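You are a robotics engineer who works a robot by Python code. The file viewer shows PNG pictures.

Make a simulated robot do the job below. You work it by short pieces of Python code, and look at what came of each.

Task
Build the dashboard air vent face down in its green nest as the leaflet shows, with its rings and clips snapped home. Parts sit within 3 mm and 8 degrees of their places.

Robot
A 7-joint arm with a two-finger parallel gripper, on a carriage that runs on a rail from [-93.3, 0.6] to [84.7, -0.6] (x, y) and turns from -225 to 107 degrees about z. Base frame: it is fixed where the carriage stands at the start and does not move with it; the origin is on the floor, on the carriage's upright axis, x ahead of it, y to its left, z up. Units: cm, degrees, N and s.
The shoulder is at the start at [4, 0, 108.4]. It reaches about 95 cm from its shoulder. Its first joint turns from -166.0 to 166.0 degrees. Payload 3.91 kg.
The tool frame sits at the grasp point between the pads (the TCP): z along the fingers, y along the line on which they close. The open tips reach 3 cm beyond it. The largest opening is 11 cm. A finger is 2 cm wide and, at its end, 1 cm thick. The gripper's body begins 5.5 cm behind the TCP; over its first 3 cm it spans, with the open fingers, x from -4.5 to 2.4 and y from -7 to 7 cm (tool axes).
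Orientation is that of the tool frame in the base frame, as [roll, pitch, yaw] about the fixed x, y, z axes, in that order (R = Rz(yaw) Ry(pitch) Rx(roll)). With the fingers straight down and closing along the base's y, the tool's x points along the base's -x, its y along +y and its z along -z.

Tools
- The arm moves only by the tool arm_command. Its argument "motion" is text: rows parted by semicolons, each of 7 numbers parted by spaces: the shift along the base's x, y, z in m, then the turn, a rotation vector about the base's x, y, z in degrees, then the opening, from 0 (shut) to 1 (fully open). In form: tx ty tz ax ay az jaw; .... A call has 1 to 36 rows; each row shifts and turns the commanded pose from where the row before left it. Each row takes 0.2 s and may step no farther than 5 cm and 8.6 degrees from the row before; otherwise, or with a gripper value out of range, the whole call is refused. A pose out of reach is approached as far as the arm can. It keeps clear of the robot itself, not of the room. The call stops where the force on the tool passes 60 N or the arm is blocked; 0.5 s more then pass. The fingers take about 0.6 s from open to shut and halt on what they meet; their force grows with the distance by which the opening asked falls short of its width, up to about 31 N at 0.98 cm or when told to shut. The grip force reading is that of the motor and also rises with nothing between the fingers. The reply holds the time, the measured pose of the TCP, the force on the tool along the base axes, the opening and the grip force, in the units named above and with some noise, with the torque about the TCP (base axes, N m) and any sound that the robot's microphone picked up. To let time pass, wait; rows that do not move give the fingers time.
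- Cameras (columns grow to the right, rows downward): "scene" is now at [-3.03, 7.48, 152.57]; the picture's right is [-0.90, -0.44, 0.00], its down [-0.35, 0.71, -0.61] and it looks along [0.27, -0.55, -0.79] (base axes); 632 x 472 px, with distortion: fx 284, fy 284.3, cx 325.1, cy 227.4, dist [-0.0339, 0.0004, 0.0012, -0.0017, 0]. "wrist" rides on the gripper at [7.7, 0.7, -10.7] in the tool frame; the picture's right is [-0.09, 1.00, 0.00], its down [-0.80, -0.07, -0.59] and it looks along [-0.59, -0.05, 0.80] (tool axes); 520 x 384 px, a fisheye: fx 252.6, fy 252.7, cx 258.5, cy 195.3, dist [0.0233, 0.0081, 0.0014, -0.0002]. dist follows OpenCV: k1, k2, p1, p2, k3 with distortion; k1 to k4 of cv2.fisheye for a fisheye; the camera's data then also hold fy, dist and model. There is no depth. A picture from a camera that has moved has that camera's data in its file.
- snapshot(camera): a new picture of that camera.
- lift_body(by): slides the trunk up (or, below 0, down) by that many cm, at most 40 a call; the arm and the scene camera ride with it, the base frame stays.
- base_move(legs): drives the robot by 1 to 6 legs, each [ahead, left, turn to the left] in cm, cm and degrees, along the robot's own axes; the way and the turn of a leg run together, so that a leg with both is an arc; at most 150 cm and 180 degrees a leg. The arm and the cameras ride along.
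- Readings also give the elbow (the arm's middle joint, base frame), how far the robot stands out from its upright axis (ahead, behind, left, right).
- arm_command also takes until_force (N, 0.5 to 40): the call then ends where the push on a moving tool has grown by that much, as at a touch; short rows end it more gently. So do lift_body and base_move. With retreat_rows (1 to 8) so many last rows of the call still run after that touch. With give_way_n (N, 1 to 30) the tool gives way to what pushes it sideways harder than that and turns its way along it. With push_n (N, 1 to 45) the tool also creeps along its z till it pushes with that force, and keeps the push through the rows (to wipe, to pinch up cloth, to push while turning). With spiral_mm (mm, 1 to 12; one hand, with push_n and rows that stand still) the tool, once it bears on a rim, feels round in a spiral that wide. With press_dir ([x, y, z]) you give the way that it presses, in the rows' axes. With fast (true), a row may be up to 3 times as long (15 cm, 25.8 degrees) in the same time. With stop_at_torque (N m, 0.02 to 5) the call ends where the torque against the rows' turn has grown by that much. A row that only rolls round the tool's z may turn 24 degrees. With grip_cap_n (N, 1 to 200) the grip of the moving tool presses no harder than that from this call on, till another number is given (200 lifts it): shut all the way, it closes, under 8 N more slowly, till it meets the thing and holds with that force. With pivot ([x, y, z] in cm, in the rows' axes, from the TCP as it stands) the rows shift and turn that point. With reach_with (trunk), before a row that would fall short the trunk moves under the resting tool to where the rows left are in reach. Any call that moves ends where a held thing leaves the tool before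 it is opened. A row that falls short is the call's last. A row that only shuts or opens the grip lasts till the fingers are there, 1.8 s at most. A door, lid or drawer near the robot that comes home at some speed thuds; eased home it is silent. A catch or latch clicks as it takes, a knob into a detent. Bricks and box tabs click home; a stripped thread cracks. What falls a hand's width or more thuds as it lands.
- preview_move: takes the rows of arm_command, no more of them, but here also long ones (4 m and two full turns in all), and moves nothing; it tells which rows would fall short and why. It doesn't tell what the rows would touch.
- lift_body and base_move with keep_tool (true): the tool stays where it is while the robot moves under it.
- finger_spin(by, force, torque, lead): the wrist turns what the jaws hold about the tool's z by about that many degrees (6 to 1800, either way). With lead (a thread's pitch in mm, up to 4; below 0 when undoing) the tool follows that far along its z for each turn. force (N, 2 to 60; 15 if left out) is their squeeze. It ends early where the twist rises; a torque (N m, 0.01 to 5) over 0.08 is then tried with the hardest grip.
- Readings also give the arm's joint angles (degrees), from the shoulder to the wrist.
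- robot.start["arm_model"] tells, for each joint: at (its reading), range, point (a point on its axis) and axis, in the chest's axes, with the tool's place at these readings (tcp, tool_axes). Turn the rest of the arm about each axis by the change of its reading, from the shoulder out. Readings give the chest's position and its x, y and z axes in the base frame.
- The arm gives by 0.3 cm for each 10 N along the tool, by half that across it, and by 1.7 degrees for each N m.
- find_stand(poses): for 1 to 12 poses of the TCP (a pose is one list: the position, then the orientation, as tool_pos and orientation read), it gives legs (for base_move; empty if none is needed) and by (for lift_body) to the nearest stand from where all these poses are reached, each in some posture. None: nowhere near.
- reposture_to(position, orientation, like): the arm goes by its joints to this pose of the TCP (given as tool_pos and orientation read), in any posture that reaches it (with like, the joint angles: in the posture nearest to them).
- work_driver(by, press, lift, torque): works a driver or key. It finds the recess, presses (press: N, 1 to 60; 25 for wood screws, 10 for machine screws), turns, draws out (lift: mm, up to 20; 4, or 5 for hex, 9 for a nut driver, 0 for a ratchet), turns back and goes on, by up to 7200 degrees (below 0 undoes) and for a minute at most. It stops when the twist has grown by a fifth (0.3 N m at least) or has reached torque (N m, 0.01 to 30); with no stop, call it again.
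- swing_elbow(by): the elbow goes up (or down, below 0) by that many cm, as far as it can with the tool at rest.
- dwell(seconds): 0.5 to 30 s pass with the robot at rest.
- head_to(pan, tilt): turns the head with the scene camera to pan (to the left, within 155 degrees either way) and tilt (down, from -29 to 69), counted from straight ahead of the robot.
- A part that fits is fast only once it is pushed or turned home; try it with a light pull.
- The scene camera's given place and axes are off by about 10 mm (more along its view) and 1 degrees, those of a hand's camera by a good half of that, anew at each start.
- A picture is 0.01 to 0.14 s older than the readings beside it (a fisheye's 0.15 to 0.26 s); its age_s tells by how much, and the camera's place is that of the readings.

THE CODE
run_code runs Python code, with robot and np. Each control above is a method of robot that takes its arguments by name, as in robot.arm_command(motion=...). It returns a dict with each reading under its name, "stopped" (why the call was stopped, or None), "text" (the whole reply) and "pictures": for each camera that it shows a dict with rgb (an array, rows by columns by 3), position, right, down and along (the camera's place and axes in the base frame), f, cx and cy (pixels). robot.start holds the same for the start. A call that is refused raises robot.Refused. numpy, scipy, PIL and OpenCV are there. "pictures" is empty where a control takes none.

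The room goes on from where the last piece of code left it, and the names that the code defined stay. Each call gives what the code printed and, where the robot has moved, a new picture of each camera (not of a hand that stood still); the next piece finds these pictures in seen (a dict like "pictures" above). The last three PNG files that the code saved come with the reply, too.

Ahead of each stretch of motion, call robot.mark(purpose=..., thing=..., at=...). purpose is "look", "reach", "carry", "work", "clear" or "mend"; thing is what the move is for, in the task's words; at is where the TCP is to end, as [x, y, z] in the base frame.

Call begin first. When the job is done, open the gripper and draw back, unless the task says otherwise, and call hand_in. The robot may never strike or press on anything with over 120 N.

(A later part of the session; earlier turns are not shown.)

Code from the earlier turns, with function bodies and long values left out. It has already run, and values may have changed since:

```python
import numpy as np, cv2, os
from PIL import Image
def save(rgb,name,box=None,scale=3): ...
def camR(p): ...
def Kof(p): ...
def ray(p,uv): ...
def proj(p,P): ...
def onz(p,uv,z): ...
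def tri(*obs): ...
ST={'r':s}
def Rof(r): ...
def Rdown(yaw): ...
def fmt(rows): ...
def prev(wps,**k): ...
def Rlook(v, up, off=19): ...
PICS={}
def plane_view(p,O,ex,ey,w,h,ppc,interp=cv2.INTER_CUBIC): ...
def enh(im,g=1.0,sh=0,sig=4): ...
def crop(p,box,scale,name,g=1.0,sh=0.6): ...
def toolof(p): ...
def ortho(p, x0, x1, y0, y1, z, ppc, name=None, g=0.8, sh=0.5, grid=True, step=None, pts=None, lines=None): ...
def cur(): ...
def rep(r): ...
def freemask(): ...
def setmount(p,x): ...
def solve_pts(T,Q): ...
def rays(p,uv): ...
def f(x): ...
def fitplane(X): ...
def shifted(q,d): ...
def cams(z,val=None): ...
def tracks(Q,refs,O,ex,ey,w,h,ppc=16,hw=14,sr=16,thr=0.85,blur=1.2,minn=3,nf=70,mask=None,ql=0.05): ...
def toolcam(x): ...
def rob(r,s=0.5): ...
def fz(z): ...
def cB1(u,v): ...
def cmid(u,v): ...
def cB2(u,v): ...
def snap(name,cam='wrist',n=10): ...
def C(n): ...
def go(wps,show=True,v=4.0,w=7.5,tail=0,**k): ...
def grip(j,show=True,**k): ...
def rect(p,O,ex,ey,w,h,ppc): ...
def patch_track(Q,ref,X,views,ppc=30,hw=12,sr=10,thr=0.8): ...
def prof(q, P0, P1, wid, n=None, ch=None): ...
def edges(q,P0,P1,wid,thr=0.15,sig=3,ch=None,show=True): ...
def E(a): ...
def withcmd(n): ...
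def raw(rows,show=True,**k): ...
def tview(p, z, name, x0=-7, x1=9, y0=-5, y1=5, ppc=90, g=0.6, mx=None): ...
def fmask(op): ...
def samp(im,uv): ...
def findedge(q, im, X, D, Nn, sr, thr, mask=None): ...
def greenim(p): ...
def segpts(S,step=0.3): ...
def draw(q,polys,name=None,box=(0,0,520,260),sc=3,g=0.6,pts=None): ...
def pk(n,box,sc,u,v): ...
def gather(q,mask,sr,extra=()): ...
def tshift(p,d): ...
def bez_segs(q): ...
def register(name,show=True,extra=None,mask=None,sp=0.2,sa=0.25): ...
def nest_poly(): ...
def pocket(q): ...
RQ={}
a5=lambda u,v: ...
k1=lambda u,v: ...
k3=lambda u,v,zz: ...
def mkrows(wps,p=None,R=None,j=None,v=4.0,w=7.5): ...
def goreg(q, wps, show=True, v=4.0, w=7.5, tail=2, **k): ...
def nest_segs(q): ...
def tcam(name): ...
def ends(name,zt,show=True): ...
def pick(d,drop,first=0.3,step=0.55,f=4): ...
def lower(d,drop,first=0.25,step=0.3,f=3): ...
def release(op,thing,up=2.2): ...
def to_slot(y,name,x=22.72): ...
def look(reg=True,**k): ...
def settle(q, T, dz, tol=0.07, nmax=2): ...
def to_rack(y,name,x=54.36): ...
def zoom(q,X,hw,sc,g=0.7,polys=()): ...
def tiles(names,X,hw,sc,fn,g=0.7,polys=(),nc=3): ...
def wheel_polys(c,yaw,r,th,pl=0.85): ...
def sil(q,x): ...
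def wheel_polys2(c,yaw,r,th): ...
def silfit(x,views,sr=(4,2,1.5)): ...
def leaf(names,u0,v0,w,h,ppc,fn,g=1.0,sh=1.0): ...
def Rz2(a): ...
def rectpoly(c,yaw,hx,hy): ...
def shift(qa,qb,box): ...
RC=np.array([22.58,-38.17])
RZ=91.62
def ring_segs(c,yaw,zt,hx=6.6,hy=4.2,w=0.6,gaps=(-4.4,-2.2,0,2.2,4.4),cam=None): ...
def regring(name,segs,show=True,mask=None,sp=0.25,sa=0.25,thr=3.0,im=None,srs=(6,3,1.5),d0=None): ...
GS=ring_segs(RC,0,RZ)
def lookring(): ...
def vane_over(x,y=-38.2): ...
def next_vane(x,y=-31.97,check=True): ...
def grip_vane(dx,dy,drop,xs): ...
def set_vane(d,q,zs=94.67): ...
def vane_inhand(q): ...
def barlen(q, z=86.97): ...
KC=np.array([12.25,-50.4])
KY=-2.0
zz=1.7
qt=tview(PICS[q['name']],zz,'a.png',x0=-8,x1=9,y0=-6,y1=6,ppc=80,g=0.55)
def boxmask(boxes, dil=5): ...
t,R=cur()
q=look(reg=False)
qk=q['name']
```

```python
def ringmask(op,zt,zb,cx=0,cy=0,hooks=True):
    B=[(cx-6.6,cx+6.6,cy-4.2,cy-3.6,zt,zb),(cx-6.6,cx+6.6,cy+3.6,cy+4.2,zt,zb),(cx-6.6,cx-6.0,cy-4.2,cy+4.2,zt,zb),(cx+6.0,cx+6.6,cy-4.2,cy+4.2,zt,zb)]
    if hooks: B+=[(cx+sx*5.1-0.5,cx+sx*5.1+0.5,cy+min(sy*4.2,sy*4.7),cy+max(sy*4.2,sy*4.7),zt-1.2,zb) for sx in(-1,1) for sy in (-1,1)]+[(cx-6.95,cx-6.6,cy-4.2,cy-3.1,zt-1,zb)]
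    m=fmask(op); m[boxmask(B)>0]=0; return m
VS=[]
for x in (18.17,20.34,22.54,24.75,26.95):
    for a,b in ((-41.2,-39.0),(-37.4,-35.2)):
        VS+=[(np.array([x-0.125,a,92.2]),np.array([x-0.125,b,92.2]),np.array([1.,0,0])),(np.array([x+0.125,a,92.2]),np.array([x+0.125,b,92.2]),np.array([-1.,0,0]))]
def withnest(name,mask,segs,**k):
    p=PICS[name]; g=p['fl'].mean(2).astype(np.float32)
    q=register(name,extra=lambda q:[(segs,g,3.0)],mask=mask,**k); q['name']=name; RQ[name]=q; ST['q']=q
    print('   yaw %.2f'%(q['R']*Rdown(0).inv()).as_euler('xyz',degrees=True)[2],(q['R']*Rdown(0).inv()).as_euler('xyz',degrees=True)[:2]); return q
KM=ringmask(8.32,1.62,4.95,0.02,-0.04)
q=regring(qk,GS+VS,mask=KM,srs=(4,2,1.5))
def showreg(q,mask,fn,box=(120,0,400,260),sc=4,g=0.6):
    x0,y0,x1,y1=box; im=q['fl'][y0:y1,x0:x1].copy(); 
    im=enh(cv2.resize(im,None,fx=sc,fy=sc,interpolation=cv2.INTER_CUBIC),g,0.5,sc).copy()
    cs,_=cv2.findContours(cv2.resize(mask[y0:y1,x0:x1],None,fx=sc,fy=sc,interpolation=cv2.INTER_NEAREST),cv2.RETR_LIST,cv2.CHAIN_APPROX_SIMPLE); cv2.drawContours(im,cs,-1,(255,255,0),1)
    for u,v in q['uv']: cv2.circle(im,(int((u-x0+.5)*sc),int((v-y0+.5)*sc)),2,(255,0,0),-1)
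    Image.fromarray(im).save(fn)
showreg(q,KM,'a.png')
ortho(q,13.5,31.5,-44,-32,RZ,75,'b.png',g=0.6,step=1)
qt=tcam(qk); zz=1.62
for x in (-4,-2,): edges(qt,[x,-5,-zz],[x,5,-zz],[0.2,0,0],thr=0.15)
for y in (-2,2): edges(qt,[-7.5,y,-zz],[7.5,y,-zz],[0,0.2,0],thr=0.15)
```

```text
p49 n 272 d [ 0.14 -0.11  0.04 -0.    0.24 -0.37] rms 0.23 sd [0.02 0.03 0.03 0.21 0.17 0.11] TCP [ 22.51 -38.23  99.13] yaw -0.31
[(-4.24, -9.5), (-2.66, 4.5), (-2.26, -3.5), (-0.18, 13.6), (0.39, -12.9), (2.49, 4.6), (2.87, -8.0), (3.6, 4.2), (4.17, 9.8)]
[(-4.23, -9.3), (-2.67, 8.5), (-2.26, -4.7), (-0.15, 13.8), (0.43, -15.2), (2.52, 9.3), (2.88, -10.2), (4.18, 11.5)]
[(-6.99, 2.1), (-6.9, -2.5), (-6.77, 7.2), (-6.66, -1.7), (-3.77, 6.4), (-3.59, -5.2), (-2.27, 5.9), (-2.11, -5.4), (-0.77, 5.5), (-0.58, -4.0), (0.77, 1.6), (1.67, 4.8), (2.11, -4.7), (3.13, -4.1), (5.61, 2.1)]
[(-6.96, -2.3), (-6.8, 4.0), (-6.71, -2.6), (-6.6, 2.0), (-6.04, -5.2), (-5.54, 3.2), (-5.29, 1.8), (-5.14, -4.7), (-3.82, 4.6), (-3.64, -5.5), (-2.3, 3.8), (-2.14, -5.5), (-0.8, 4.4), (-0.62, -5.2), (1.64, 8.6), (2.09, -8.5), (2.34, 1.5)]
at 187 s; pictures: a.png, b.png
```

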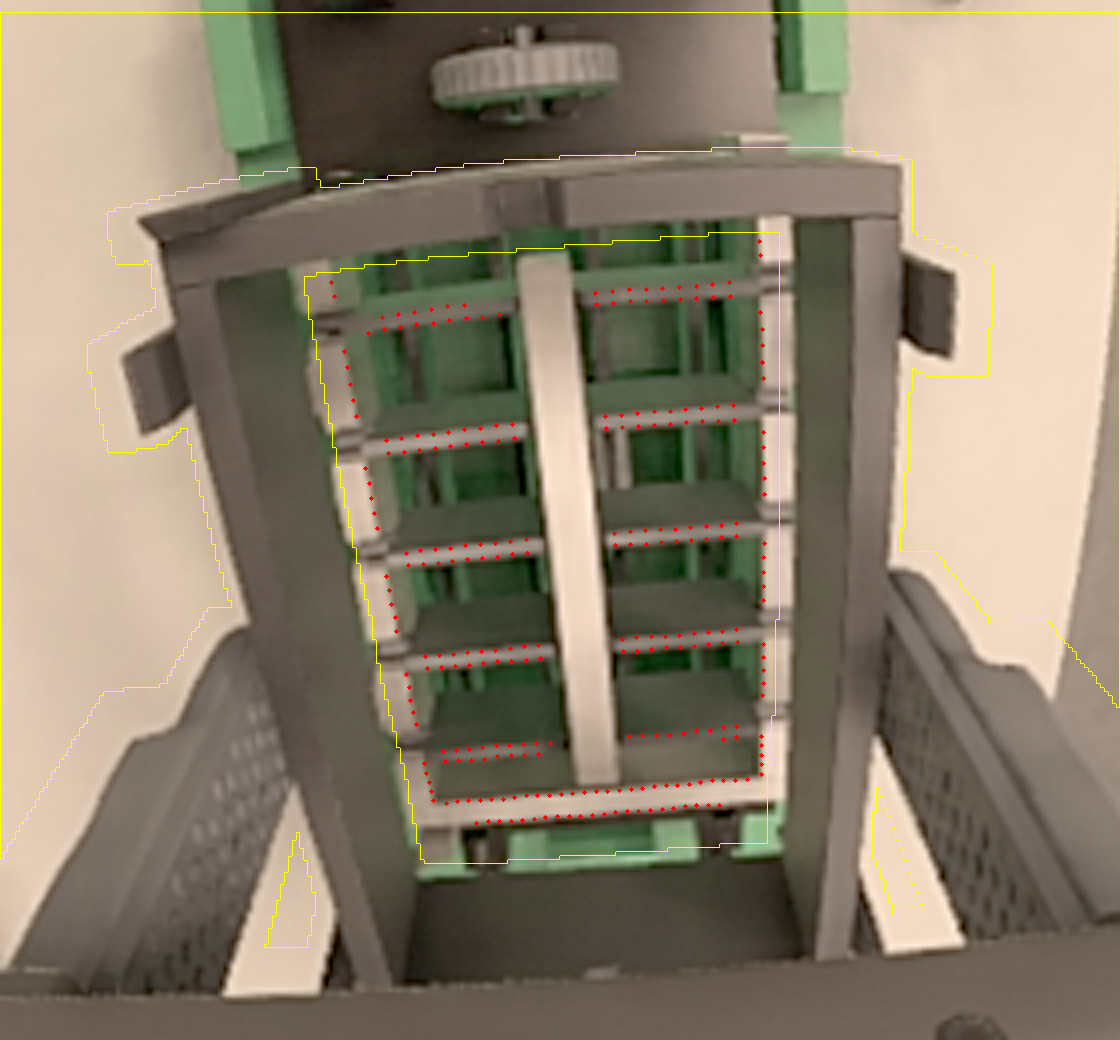

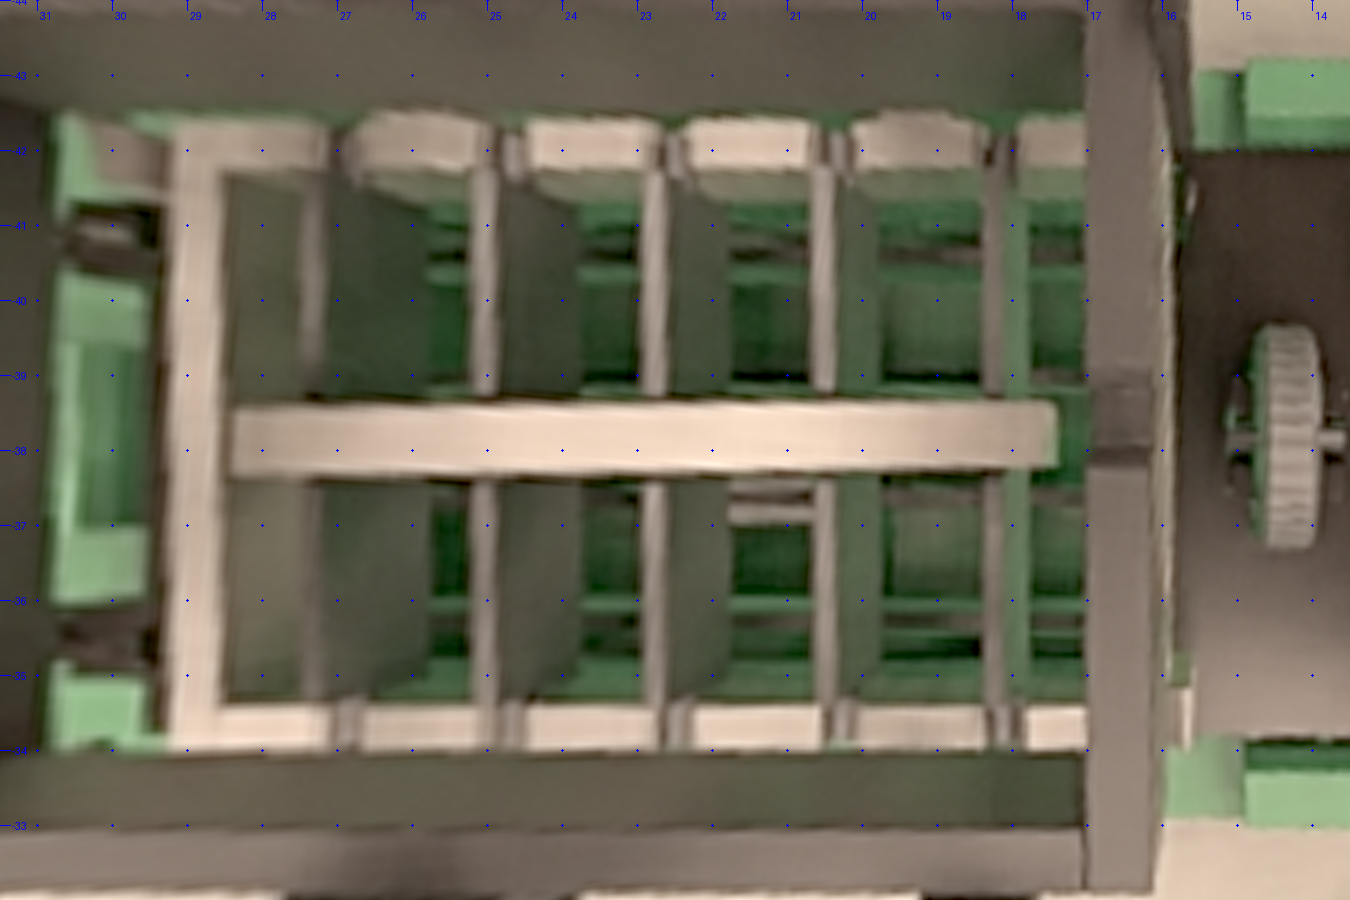

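```python
r=lower([0.05,0.10,-0.1],2.9,first=0.25,step=0.35,f=5)
q=look(reg=False); qk=q['name']; q=regring(qk,GS+VS,mask=KM,srs=(4,2,1.5)); showreg(q,KM,'a.png')
qt=tcam(qk); zz=1.62
for x in (-4,-2,): edges(qt,[x,-5,-zz],[x,5,-zz],[0.2,0,0],thr=0.15)
```

```text
t 189.7 TCP [ 22.62 -37.94  96.32] tilt/yaw [-0.21 -0.02 -0.11] F [0.0, -1.1, -1.6] T [-0.06, -0.06, -0.03] open 8.32 grip 31.6 | stopped: None
   > mean force: [-0.12, -0.04, -1.85]
   > a touch in row 10; it went on from row 11
   > heard: snap
p50 n 178 d [-0.04  0.09  0.33  0.03  0.02 -0.19] rms 0.26 sd [0.01 0.04 0.03 0.22 0.22 0.14] TCP [ 22.58 -37.86  96.64] yaw -0.30
[(-4.24, -9.3), (-2.75, 3.8), (-2.31, -2.9), (-0.45, 2.8), (-0.3, 13.3), (0.39, -15.3), (1.71, 2.5), (3.6, 4.6), (4.17, 8.9)]
[(-4.23, -7.7), (-2.77, 3.7), (-0.28, 17.5), (0.42, -16.0), (4.18, 10.9)]
at 190 s; pictures: scene, wrist, a.png
```

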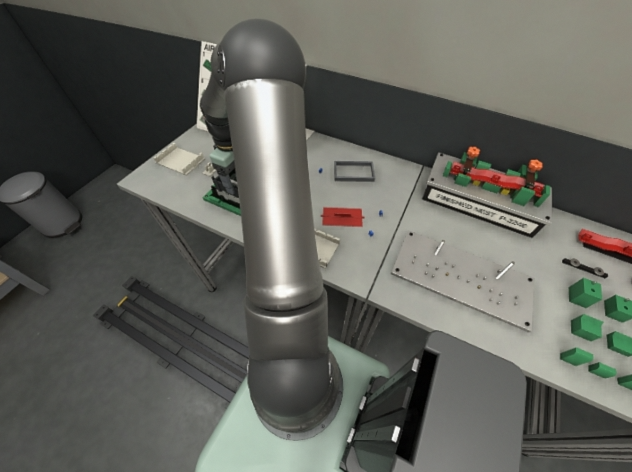

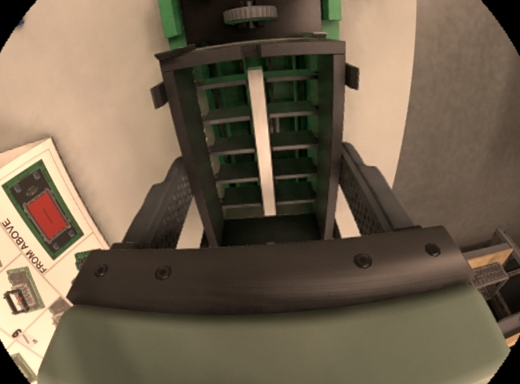

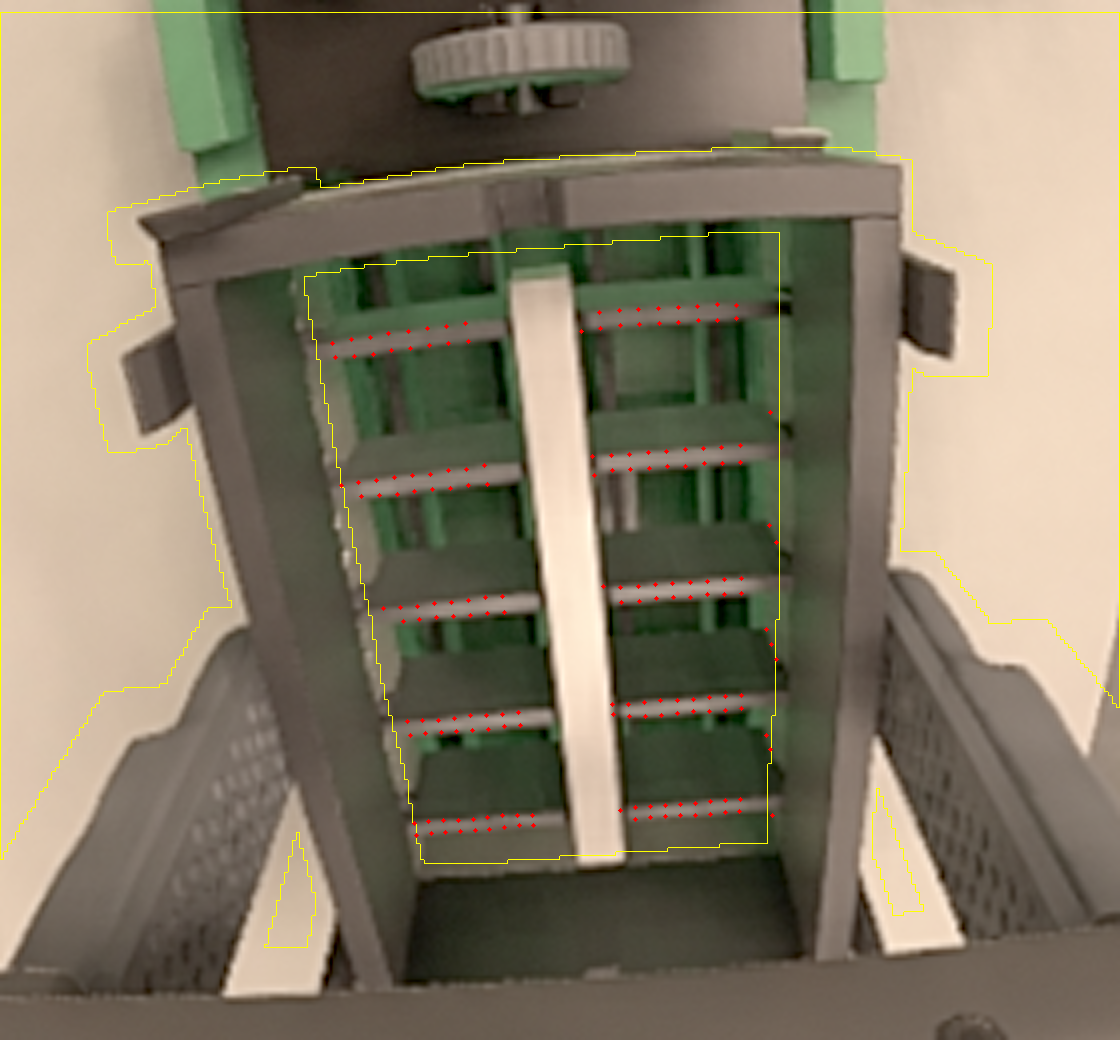

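```python
t,R=cur(); robot.mark(purpose='work',thing='black ring',at=list(t))
r=raw([[0,0,0]]*4,push_n=20)
qa=look(reg=False)
r=raw([[0,0,0.25]]*3+[[0,0,0]]*3,until_force=8)
qb=look(reg=False)
for q_ in (RQ[qk],qa,qb):
    qt=tcam(q_['name']); edges(qt,[-5.5,2,-4.35],[5.5,2,-4.35],[0,0.3,0],thr=0.4)
print(register(qb['name'],mask=KM)['tcp'])
```

```text
t 190.7 TCP [ 22.62 -37.95  96.3 ] tilt/yaw [-0.22 -0.01 -0.11] F [-3.3, 0.9, 18.4] T [0.1, 0.13, -0.04] open 8.32 grip 31.0 | stopped: None
   > mean force: [-2.28, 0.9, 14.06]
t 191.7 TCP [ 22.52 -38.02  96.59] tilt/yaw [-0.08  0.01 -0.04] F [-0.4, -0.9, -0.1] T [-0.02, -0.04, -0.02] open 8.32 grip 31.4 | stopped: stopped in row 2: the force on the tool changed by as much as was asked; the commanded pose now lies on the row's line, as far along as the tool got
   > stopped in row 2: the force on the tool changed by as much as was asked; the commanded pose now lies on the row's line, as far along as the tool got
[(-4.94, 2.3), (-4.32, -3.7), (-2.41, 4.0), (-2.16, -4.8), (-0.21, 5.7), (0.04, -5.3), (1.96, 4.7), (2.22, -4.8), (4.17, 3.2), (4.46, -2.7)]
[(-4.94, 2.4), (-4.32, -3.8), (-2.41, 4.0), (-2.15, -4.9), (-0.21, 5.9), (0.04, -5.5), (1.95, 4.7), (2.22, -4.9), (4.17, 3.0), (4.46, -2.5)]
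[(-4.94, 2.3), (-4.32, -3.6), (-2.41, 4.0), (-2.15, -4.6), (-0.21, 5.6), (0.04, -5.2), (1.96, 4.4), (2.22, -4.6), (4.17, 2.9), (4.46, -2.4)]
p52 n 2 d [-0.   -0.12 -0.04 -0.04 -0.01  0.02] rms 0.11 sd [0.2  0.09 0.19 0.24 0.25 0.25] TCP [ 22.52 -38.14  96.55]
[ 22.52 -38.14  96.55]
at 192 s; pictures: scene, wrist
```

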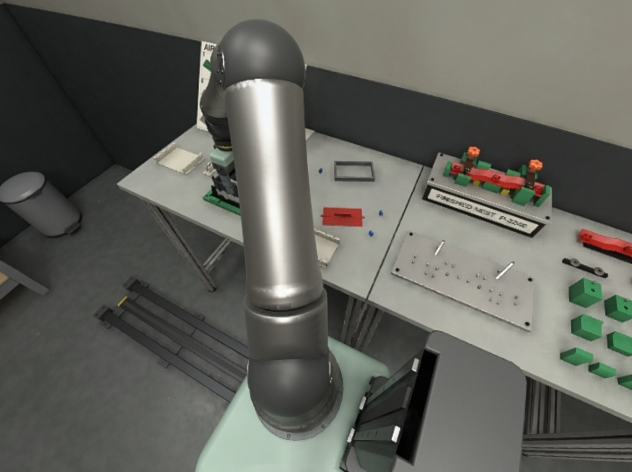

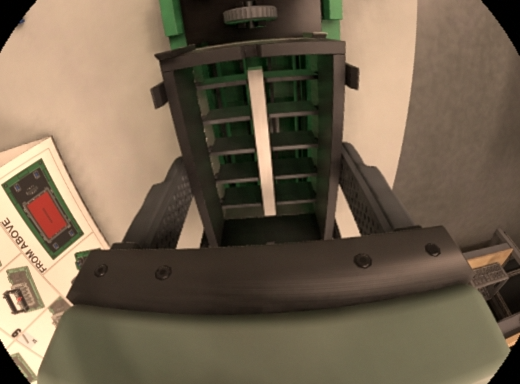

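```python
for q_ in (RQ[qk],qa,qb):
    qt=tcam(q_['name']); edges(qt,[-8.2,-7,-9.3],[-8.2,7.5,-9.3],[0.15,0,0],thr=0.25); edges(qt,[-3,9,-10.5],[-3,16,-10.5],[0.3,0,0],thr=0.5); edges(qt,[-10,0.6,-6.2],[-7,0.6,-6.2],[0,0.2,0],thr=0.3)
print(robot.dwell(seconds=0.5)['text'])
```

```text
[(-6.51, -1.8), (-5.52, -2.1), (-5.13, -1.8), (-4.9, -1.8), (-1.95, 2.6), (4.87, -6.8), (5.02, 2.3), (5.42, 5.2), (6.38, 2.6)]
[(13.39, -5.4)]
[(-9.11, 2.9), (-8.76, 5.7), (-8.07, -4.5), (-7.87, -2.1)]
[(-6.51, -2.0), (-5.52, -2.1), (-5.13, -1.8), (-4.9, -1.8), (-1.95, 2.6), (4.87, -6.9), (5.03, 2.2), (5.43, 5.3), (6.38, 2.6)]
[(13.39, -5.5)]
[(-9.11, 3.0), (-8.76, 5.7), (-8.07, -4.5), (-7.87, -2.3)]
[(-6.44, -1.8), (-5.44, -2.1), (-4.92, -1.7), (-1.96, 2.4), (4.88, -6.7), (5.08, 2.2), (5.51, 5.1), (6.44, 2.6)]
[(13.46, -5.2)]
[(-9.11, 2.6), (-8.76, 5.5), (-8.07, -4.4), (-7.87, -2.2), (-7.53, 1.8)]
time_s: 192.2
tool_pos: [22.82, -37.94, 96.65]
orientation: [-179.8, 0.2, 179.9]
contact_force: [-0.7, -0.5, -0.3]
mean force: [-0.29, 0.15, -0.28]
torque: [-0.08, -0.06, -0.01]
opening: 8.32
grip_force: 31.2
joint angles: [61.2, 38.2, 24.9, 94.0, -19.4, 52.0, -28.9]
elbow: [-3.28, -21.92, 136.04]
trunk travel left (down, up): [-53.0, 6.0]
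robot x, y, heading: [-21.65, -0.02, 0.1]
stands out: [127.3, 92.9, 22.0, 43.9]
chest position: [-21.43, 0.26, 108.43]
chest axes: [[1.0, 0.0014, 0.0], [-0.0014, 1.0, 0.0], [0.0, 0.0, 1.0]]
head pan, tilt: [-63.7, 52.4]
at 192 s; pictures: scene, wrist
```

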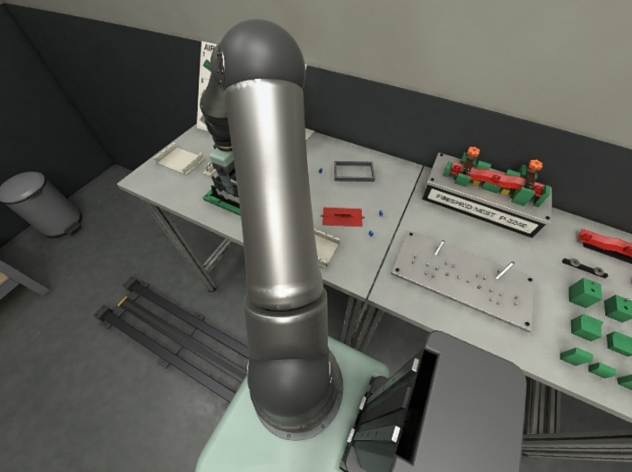

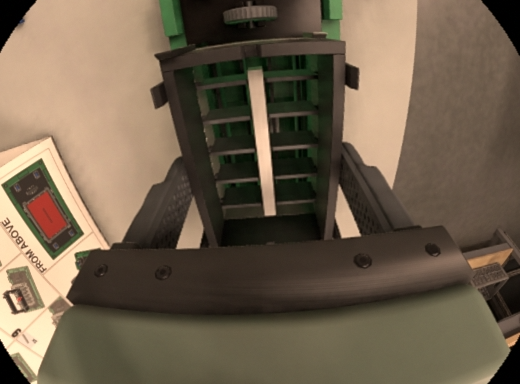

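```python
r=raw([[0,0,0.15]]*2+[[0,0,0]]*3,until_force=8)
qc=look(reg=False)
for q_ in (qb,qc):
    qt=tcam(q_['name']); edges(qt,[-5.5,2,-4.35],[5.5,2,-4.35],[0,0.3,0],thr=0.4); edges(qt,[-8.2,-7,-9.3],[-8.2,7.5,-9.3],[0.15,0,0],thr=0.25); edges(qt,[-3,9,-10.5],[-3,16,-10.5],[0.3,0,0],thr=0.5)
```

```text
t 193.4 TCP [ 22.61 -38.12  96.62] tilt/yaw [ 0.05 -0.07 -0.03] F [0.7, -0.7, -4.2] T [0.05, -0.03, -0.03] open 8.32 grip 30.7 | stopped: None
   > mean force: [-0.02, -0.19, -3.54]
[(-4.94, 2.3), (-4.32, -3.6), (-2.41, 4.0), (-2.15, -4.6), (-0.21, 5.6), (0.04, -5.2), (1.96, 4.4), (2.22, -4.6), (4.17, 2.9), (4.46, -2.4)]
[(-6.44, -1.8), (-5.44, -2.1), (-4.92, -1.7), (-1.96, 2.4), (4.88, -6.7), (5.08, 2.2), (5.51, 5.1), (6.44, 2.6)]
[(13.46, -5.2)]
[(-4.94, 2.2), (-4.32, -3.6), (-2.41, 4.0), (-2.16, -4.5), (-0.21, 5.6), (0.04, -5.2), (1.96, 4.2), (2.22, -4.4), (4.17, 3.1), (4.46, -2.6)]
[(-5.42, -2.1), (-4.95, -1.8), (-1.96, 2.6), (4.88, -7.1), (5.03, 1.9), (5.45, 5.0), (6.39, 2.3)]
[(13.33, -5.4)]
at 193 s; pictures: scene, wrist
```

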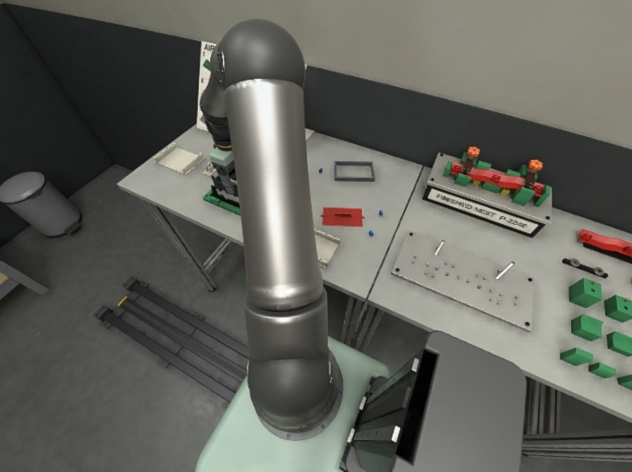

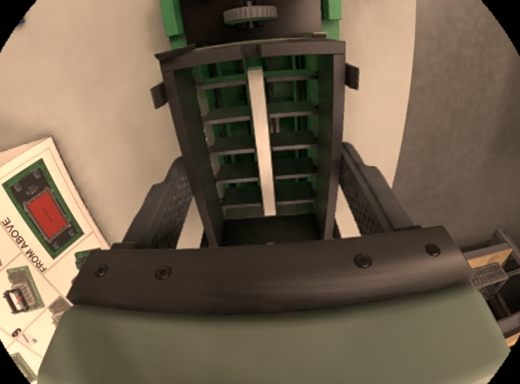

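```python
for n in ['p17','p18','p22','p26','p31','p36','p37']:
    if n not in RQ: RQ[n]=C(n)
pt=tiles(['p40','p39','p10','p8','p17','p22'],[-2.5,-46.5,86.5],60,4,'a.png',g=0.8)
s=snap('S7','scene',n=8); crop(s,(305,150,400,245),11,'b.png')
leaf(['L1'],30,10,9,9.5,100,'c.png',0.8)
```

```text
at 193 s; pictures: a.png, b.png, c.png
```

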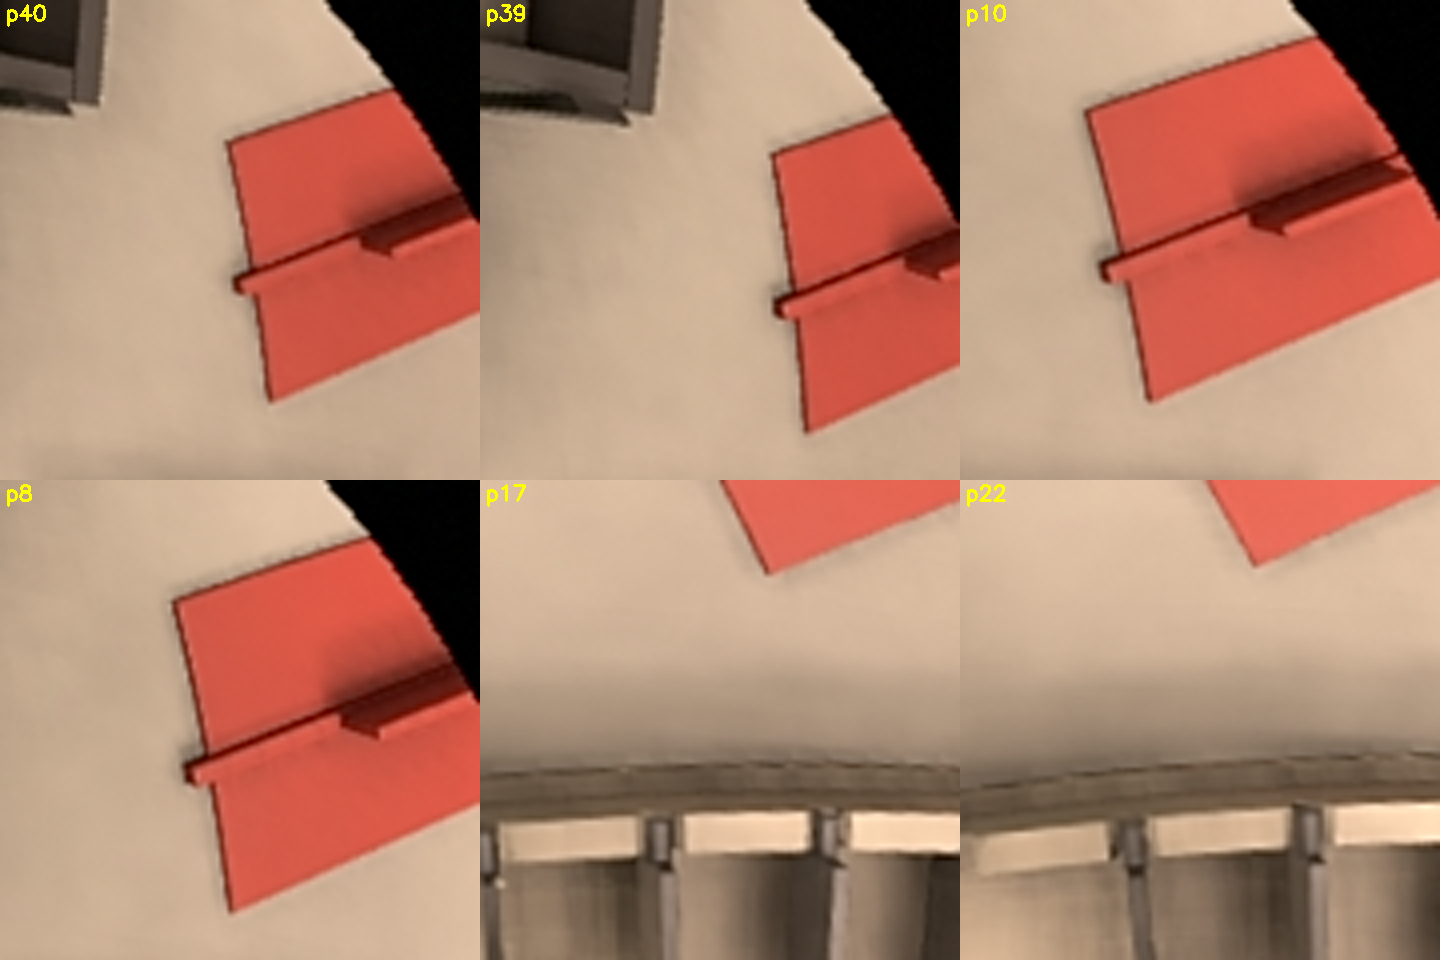

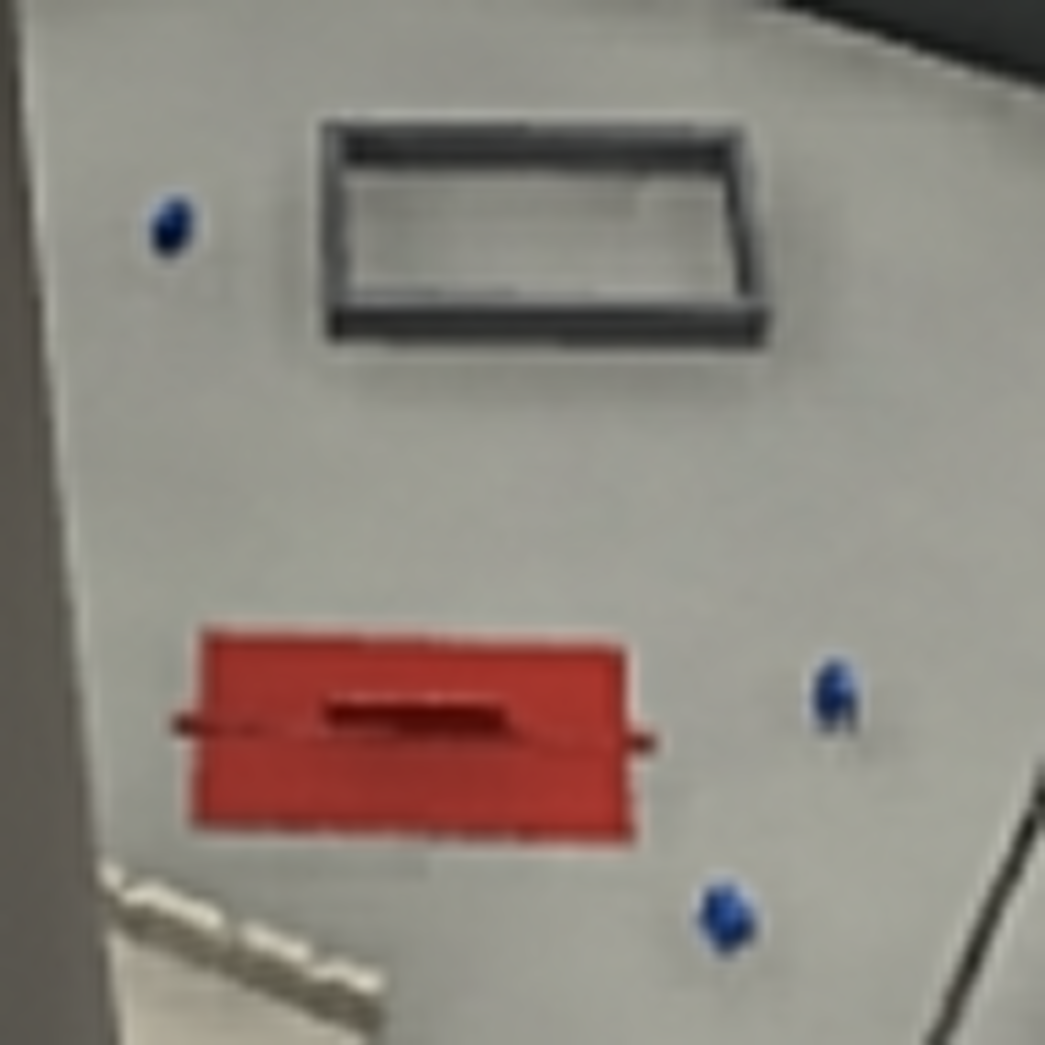

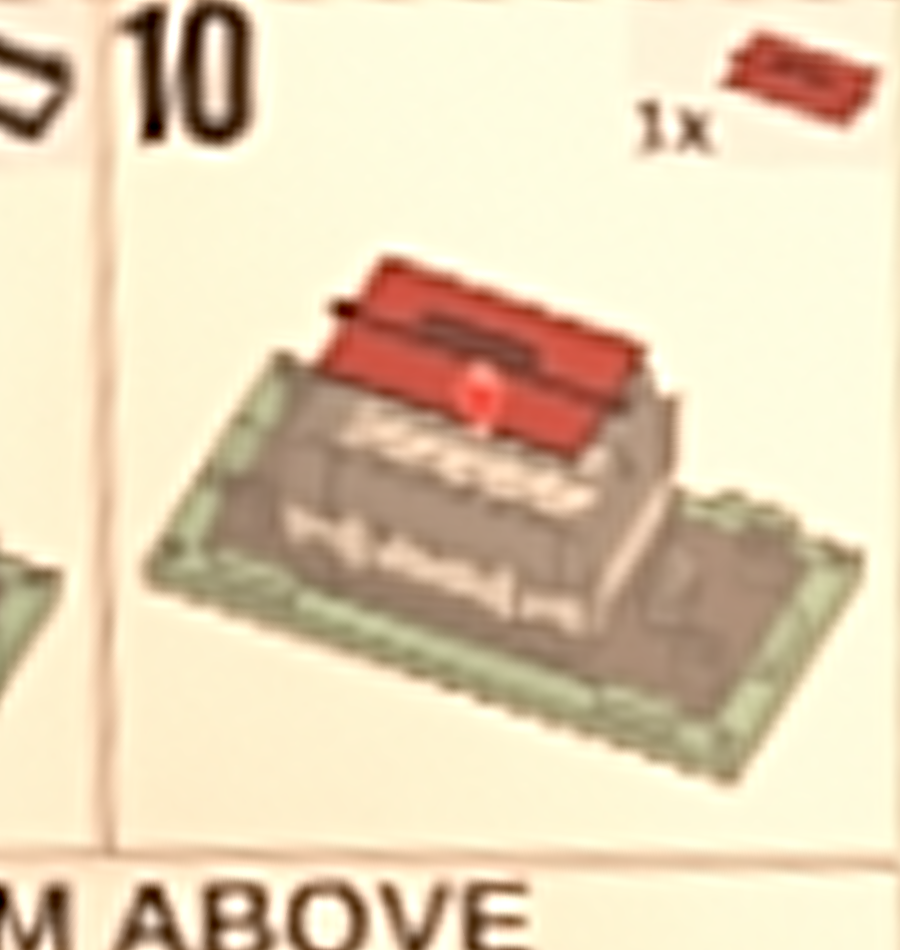

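```python
print('far corner',tri(pt('p40',230,144),pt('p39',775,156),pt('p10',1090,113),pt('p8',177,603)))
print('near corner',tri(pt('p40',273,402),pt('p39',809,433),pt('p10',1152,403),pt('p8',234,912),pt('p17',770,574),pt('p22',1257,567)))
print('rib top near',tri(pt('p40',393,258),pt('p39',942,281),pt('p10',1286,236),pt('p8',380,739)))
for z in (86.2,):
    ortho(RQ['p10'],-10,4,-53,-39,z,70,'a.png',g=0.8,step=1)
print(np.round(onz(*pt('p10',1286,236),87.3),2),np.round(onz(*pt('p10',1251,227),86.3),2),np.round(onz(*pt('p10',1412,176),87.3),2))
ortho(s,-20,16,-72,-36,86.2,28,'b.png',g=0.9,step=2)
```

```text
far corner (array([  1.63, -46.  ,  88.09]), [array([-0.9, -1. ]), array([ 0.4, -0.6]), array([-0.6,  0.5]), array([1.4, 1.3])])
near corner (array([ -2.9 , -39.79,  86.01]), [array([-1.6,  0.1]), array([-2.1, -0.2]), array([1.3, 1.7]), array([1.2, 2.2]), array([-0.9, -3.3]), array([ 2. , -2.3])])
rib top near (array([ -2.35, -44.43,  89.55]), [array([-1. , -1.4]), array([ 0.1, -0.8]), array([-0.4,  0.8]), array([1.6, 1.8])])
[ -4.68 -44.37  87.3 ] [ -4.53 -44.35  86.3 ] [ -8.63 -46.42  87.3 ]
at 193 s; pictures: a.png, b.png
```

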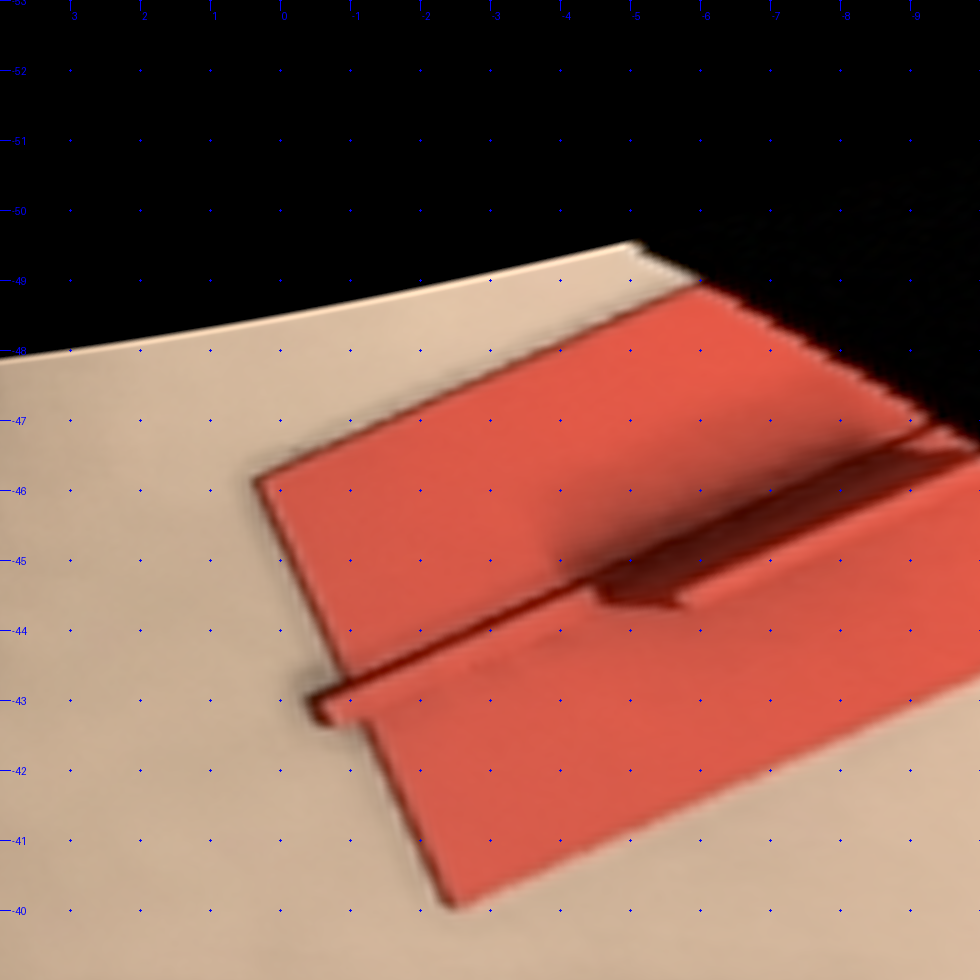

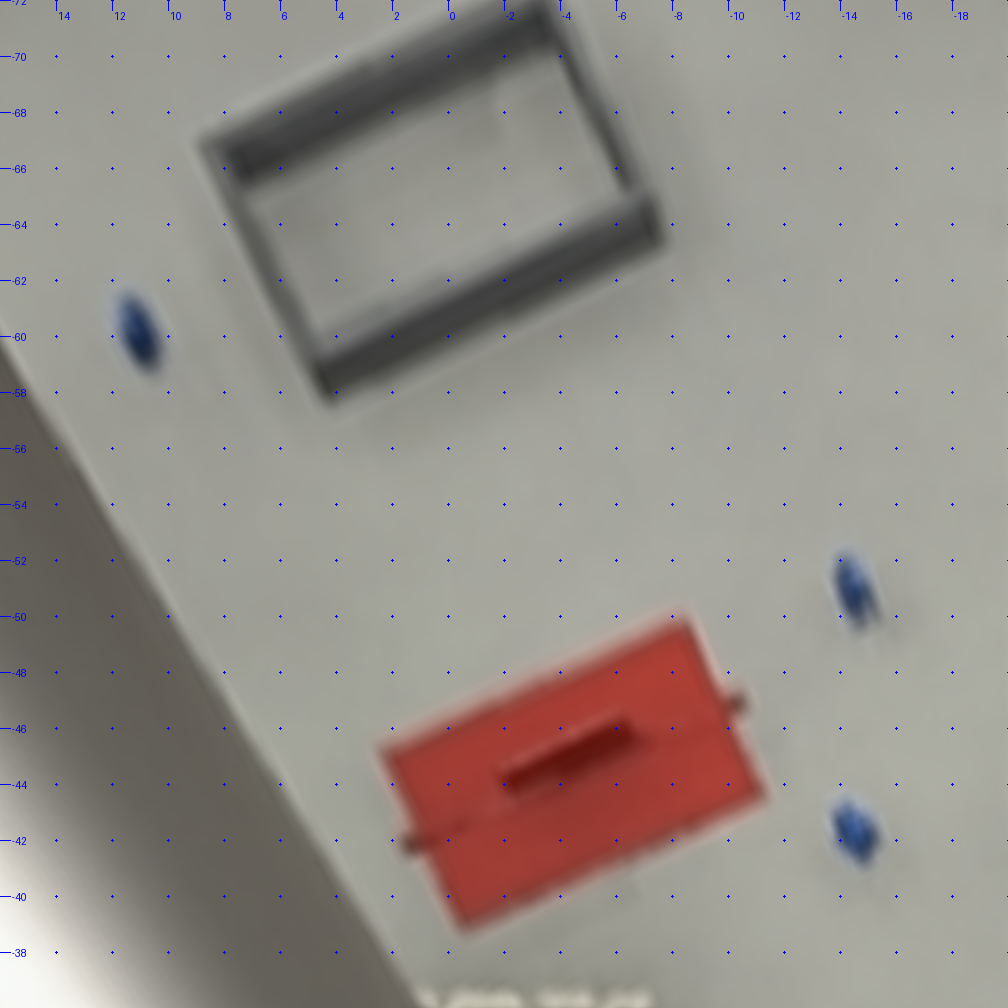

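```python
r=raw([[0,0,-0.12]]*2,until_force=5)
release(9.6,'black ring',up=4)
t,R=cur(); go([(t+[0,0,4.2],None,None,2.1)],tail=2)
q=look(reg=False); qk2=q['name']
KZ=95.0
KS=[(a,b,n) for a,b,n in ring_segs(RC,0,KZ,gaps=())]
ortho(q,13.5,31.5,-44,-32,KZ,75,'b.png',g=0.6,step=1)
```

```text
t 194.2 TCP [ 22.61 -38.03  96.51] tilt/yaw [-0.09 -0.04  0.03] F [0.1, 1.3, -2.2] T [-0.02, -0.06, -0.03] open 8.32 grip 31.0 | stopped: None
t 195.6 TCP [ 22.44 -38.   100.74] tilt/yaw [-0.09 -0.07 -0.04] F [-0.2, -0.7, -1.0] T [0.04, 0.0, -0.01] open 9.64 grip 0.0 | stopped: None
   > mean force: [0.27, -0.03, 0.78]
at 196 s; pictures: scene, wrist, b.png
```

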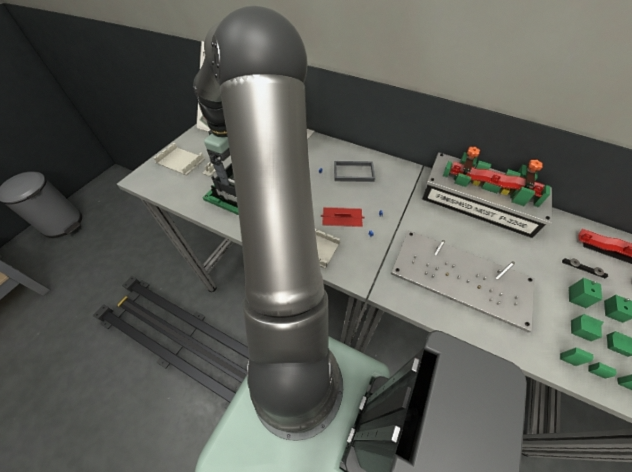

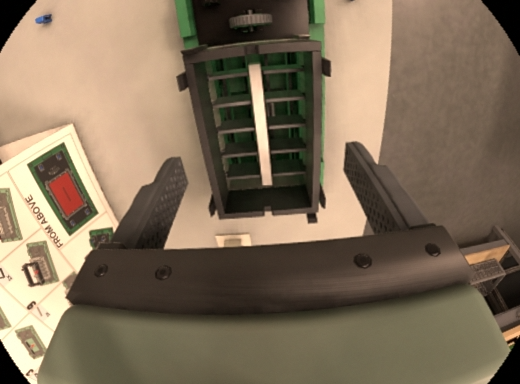

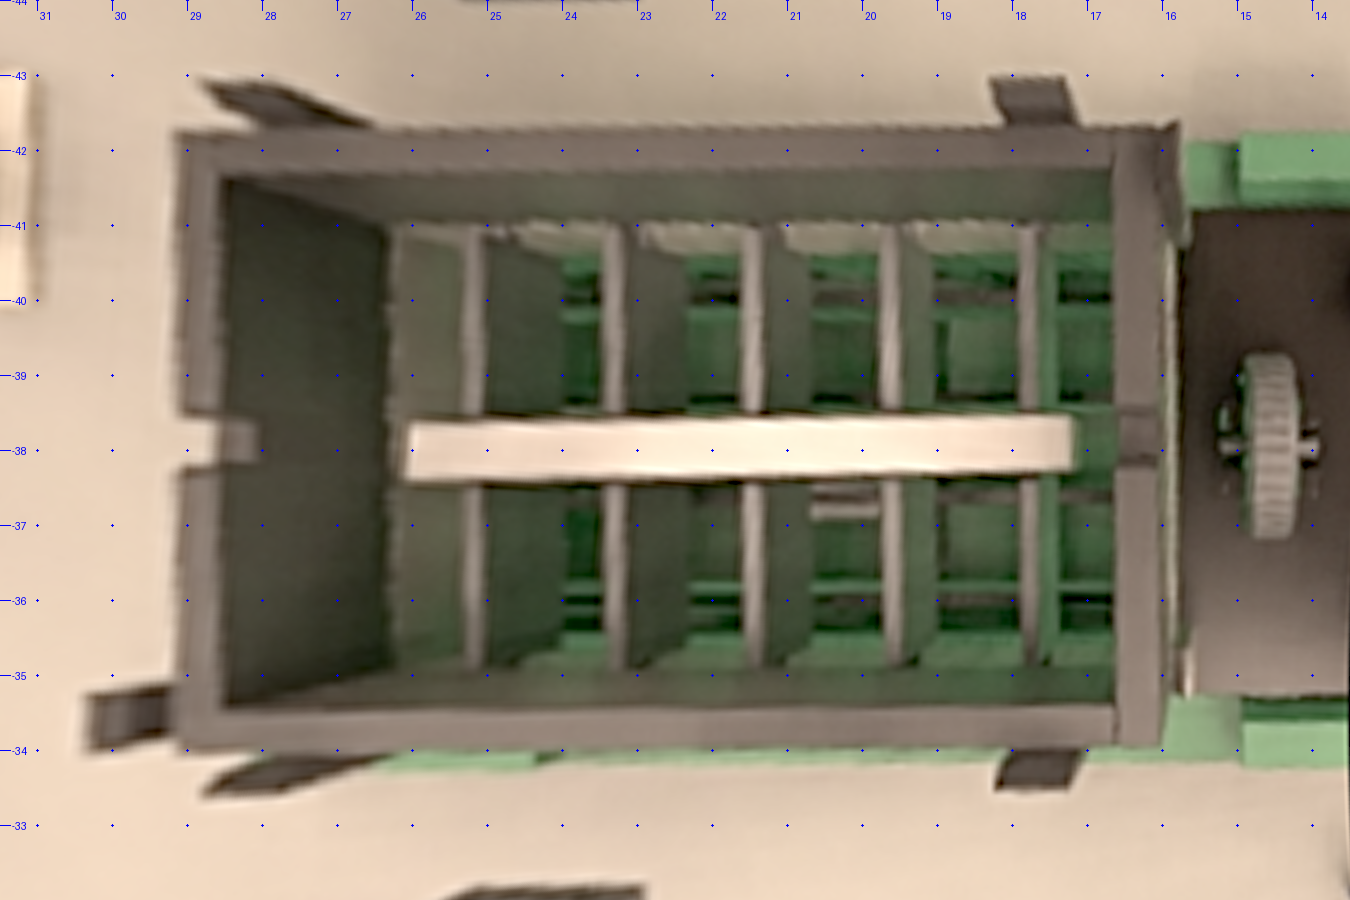

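```python
def dark_segs(c,yaw,zt,hx=6.6,hy=4.2,w=0.6,slot=True,xo=False):
    S=[]
    for sg in (-1,1):
        S.append(([-4.0,sg*hy,0],[3.3,sg*hy,0],[0,sg,0])); S.append(([-5.7,sg*(hy-w),0],[5.7,sg*(hy-w),0],[0,sg,0]))
        for a,b in (((0.6,3.0),(-3.0,-0.6)) if slot else ((-3,3),)):
            if sg==1 or xo: S.append(([sg*hx,a,0],[sg*hx,b,0],[sg,0,0]))
            S.append(([sg*(hx-w),a,0],[sg*(hx-w),b,0],[sg*(1 if (sg==1 or not xo) else -1),0,0]))
    M=Rz2(yaw); o=np.array([c[0],c[1],zt])
    return [(M@np.array(a,float)+o,M@np.array(b,float)+o,M@np.array(n,float)) for a,b,n in S]
BS=[(np.array([17.8,-38.58,92.6]),np.array([27.3,-38.52,92.6]),np.array([0,1.,0])),(np.array([17.8,-37.77,92.6]),np.array([27.3,-37.71,92.6]),np.array([0,-1.,0]))]
q=regring(qk2,VS+BS,srs=(3,1.5))
for zt in (94.9,95.0,95.1):
    print(zt); edges(q,[22,-43,zt],[22,-33.5,zt],[0.3,0,0],thr=0.12); edges(q,[15.5,-36.5,zt],[30,-36.5,zt],[0,0.3,0],thr=0.1)
q=regring(qk2,dark_segs(RC,0,95.0),srs=(3,1.5),thr=1.5)
FC=np.array([-6.5,-45.3]); FY=24.0
robot.mark(purpose='reach',thing='flap',at=[FC[0],FC[1],89.6])
go([([10,-41,100.7],Rdown(10),2.0/11),([FC[0]+2,FC[1]+0.5,96.0],Rdown(FY),None),([FC[0],FC[1],93.6],None,None),([FC[0],FC[1],91.8],None,None,0.65)],tail=2)
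q=look(reg=False); zz=q['tcp'][2]-86.25
qt=tview(PICS[q['name']],zz,'a.png',x0=-8,x1=9,y0=-6,y1=6,ppc=80,g=0.8); print(zz,ST['r']['joint angles'])
```

```text
p54 n 258 d [-0.09 -0.04  0.14 -0.02 -0.03 -0.32] rms 0.23 sd [0.03 0.03 0.04 0.22 0.23 0.11] TCP [ 22.35 -38.05 100.88] yaw -0.36
94.9
[(-42.43, -3.8), (-41.11, 3.9), (-40.71, -2.4), (-39.99, 2.3), (-38.65, 2.1), (-38.45, 13.6), (-37.71, -14.5), (-36.26, 2.4), (-36.12, -2.7), (-35.54, 2.6), (-34.52, 3.4), (-33.95, 3.7), (-33.79, 2.6)]
[(15.74, 5.7), (15.87, -3.9), (16.0, 1.8), (16.55, -3.8), (17.07, -0.6), (17.34, 2.5), (17.64, 2.2), (17.83, -3.9), (18.81, -0.8), (18.99, 1.9), (19.48, 4.6), (19.7, -5.8), (21.36, 5.0), (21.58, -6.2), (23.22, 4.0), (23.47, -4.6), (25.15, 3.9), (25.36, -3.3), (26.39, -1.6), (28.73, 2.4), (29.32, 5.9)]
95.0
[(-42.4, -3.8), (-41.09, 3.9), (-40.69, -2.5), (-39.98, 2.2), (-38.65, 2.0), (-38.44, 13.7), (-37.71, -14.3), (-36.27, 2.3), (-36.12, -2.5), (-35.94, 1.7), (-35.56, 2.5), (-34.54, 3.4), (-33.97, 3.5), (-33.81, 2.5)]
[(15.74, 5.7), (15.86, -3.9), (16.0, 1.8), (16.54, -3.8), (17.06, -0.6), (17.33, 2.5), (17.62, 2.2), (17.82, -3.9), (18.79, -0.8), (18.97, 1.9), (19.45, 4.6), (19.67, -5.8), (21.32, 5.0), (21.54, -6.2), (23.17, 4.0), (23.41, -4.6), (25.09, 3.9), (25.3, -3.3), (26.32, -1.6), (28.64, 2.4), (29.23, 5.9)]
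95.1
[(-42.37, -3.9), (-41.07, 3.9), (-40.67, -2.6), (-39.96, 2.0), (-38.64, 1.9), (-38.44, 13.8), (-37.71, -14.2), (-36.28, 2.2), (-36.13, -2.4), (-35.57, 2.4), (-34.56, 3.3), (-33.99, 3.4), (-33.83, 2.5)]
[(15.74, 5.8), (15.86, -4.0), (15.99, 1.8), (16.53, -3.8), (17.05, -0.6), (17.32, 2.5), (17.61, 2.3), (17.8, -3.9), (18.77, -0.8), (18.94, 1.9), (19.43, 4.6), (19.64, -5.8), (21.29, 5.1), (21.5, -6.2), (23.12, 4.0), (23.36, -4.6), (25.02, 3.9), (25.24, -3.3), (26.25, -1.6), (28.56, 2.4), (29.14, 5.9)]
p54 n 205 d [-0.06 -0.02  0.04 -0.07 -0.11 -0.36] rms 0.23 sd [0.02 0.03 0.02 0.22 0.16 0.09] TCP [ 22.38 -38.03 100.78] yaw -0.40
t 198.5 TCP [ -6.49 -45.21  91.56] tilt/yaw [-0.03  0.08 24.05] F [-0.4, 0.4, -0.2] T [0.01, -0.02, 0.01] open 1.98 grip 0.0 | stopped: None
   > mean force: [-0.05, -0.15, 0.3]
5.309744406408555 [96.4, 33.1, 25.0, 113.7, -22.2, 37.7, -81.1]
at 199 s; pictures: scene, wrist, a.png
```

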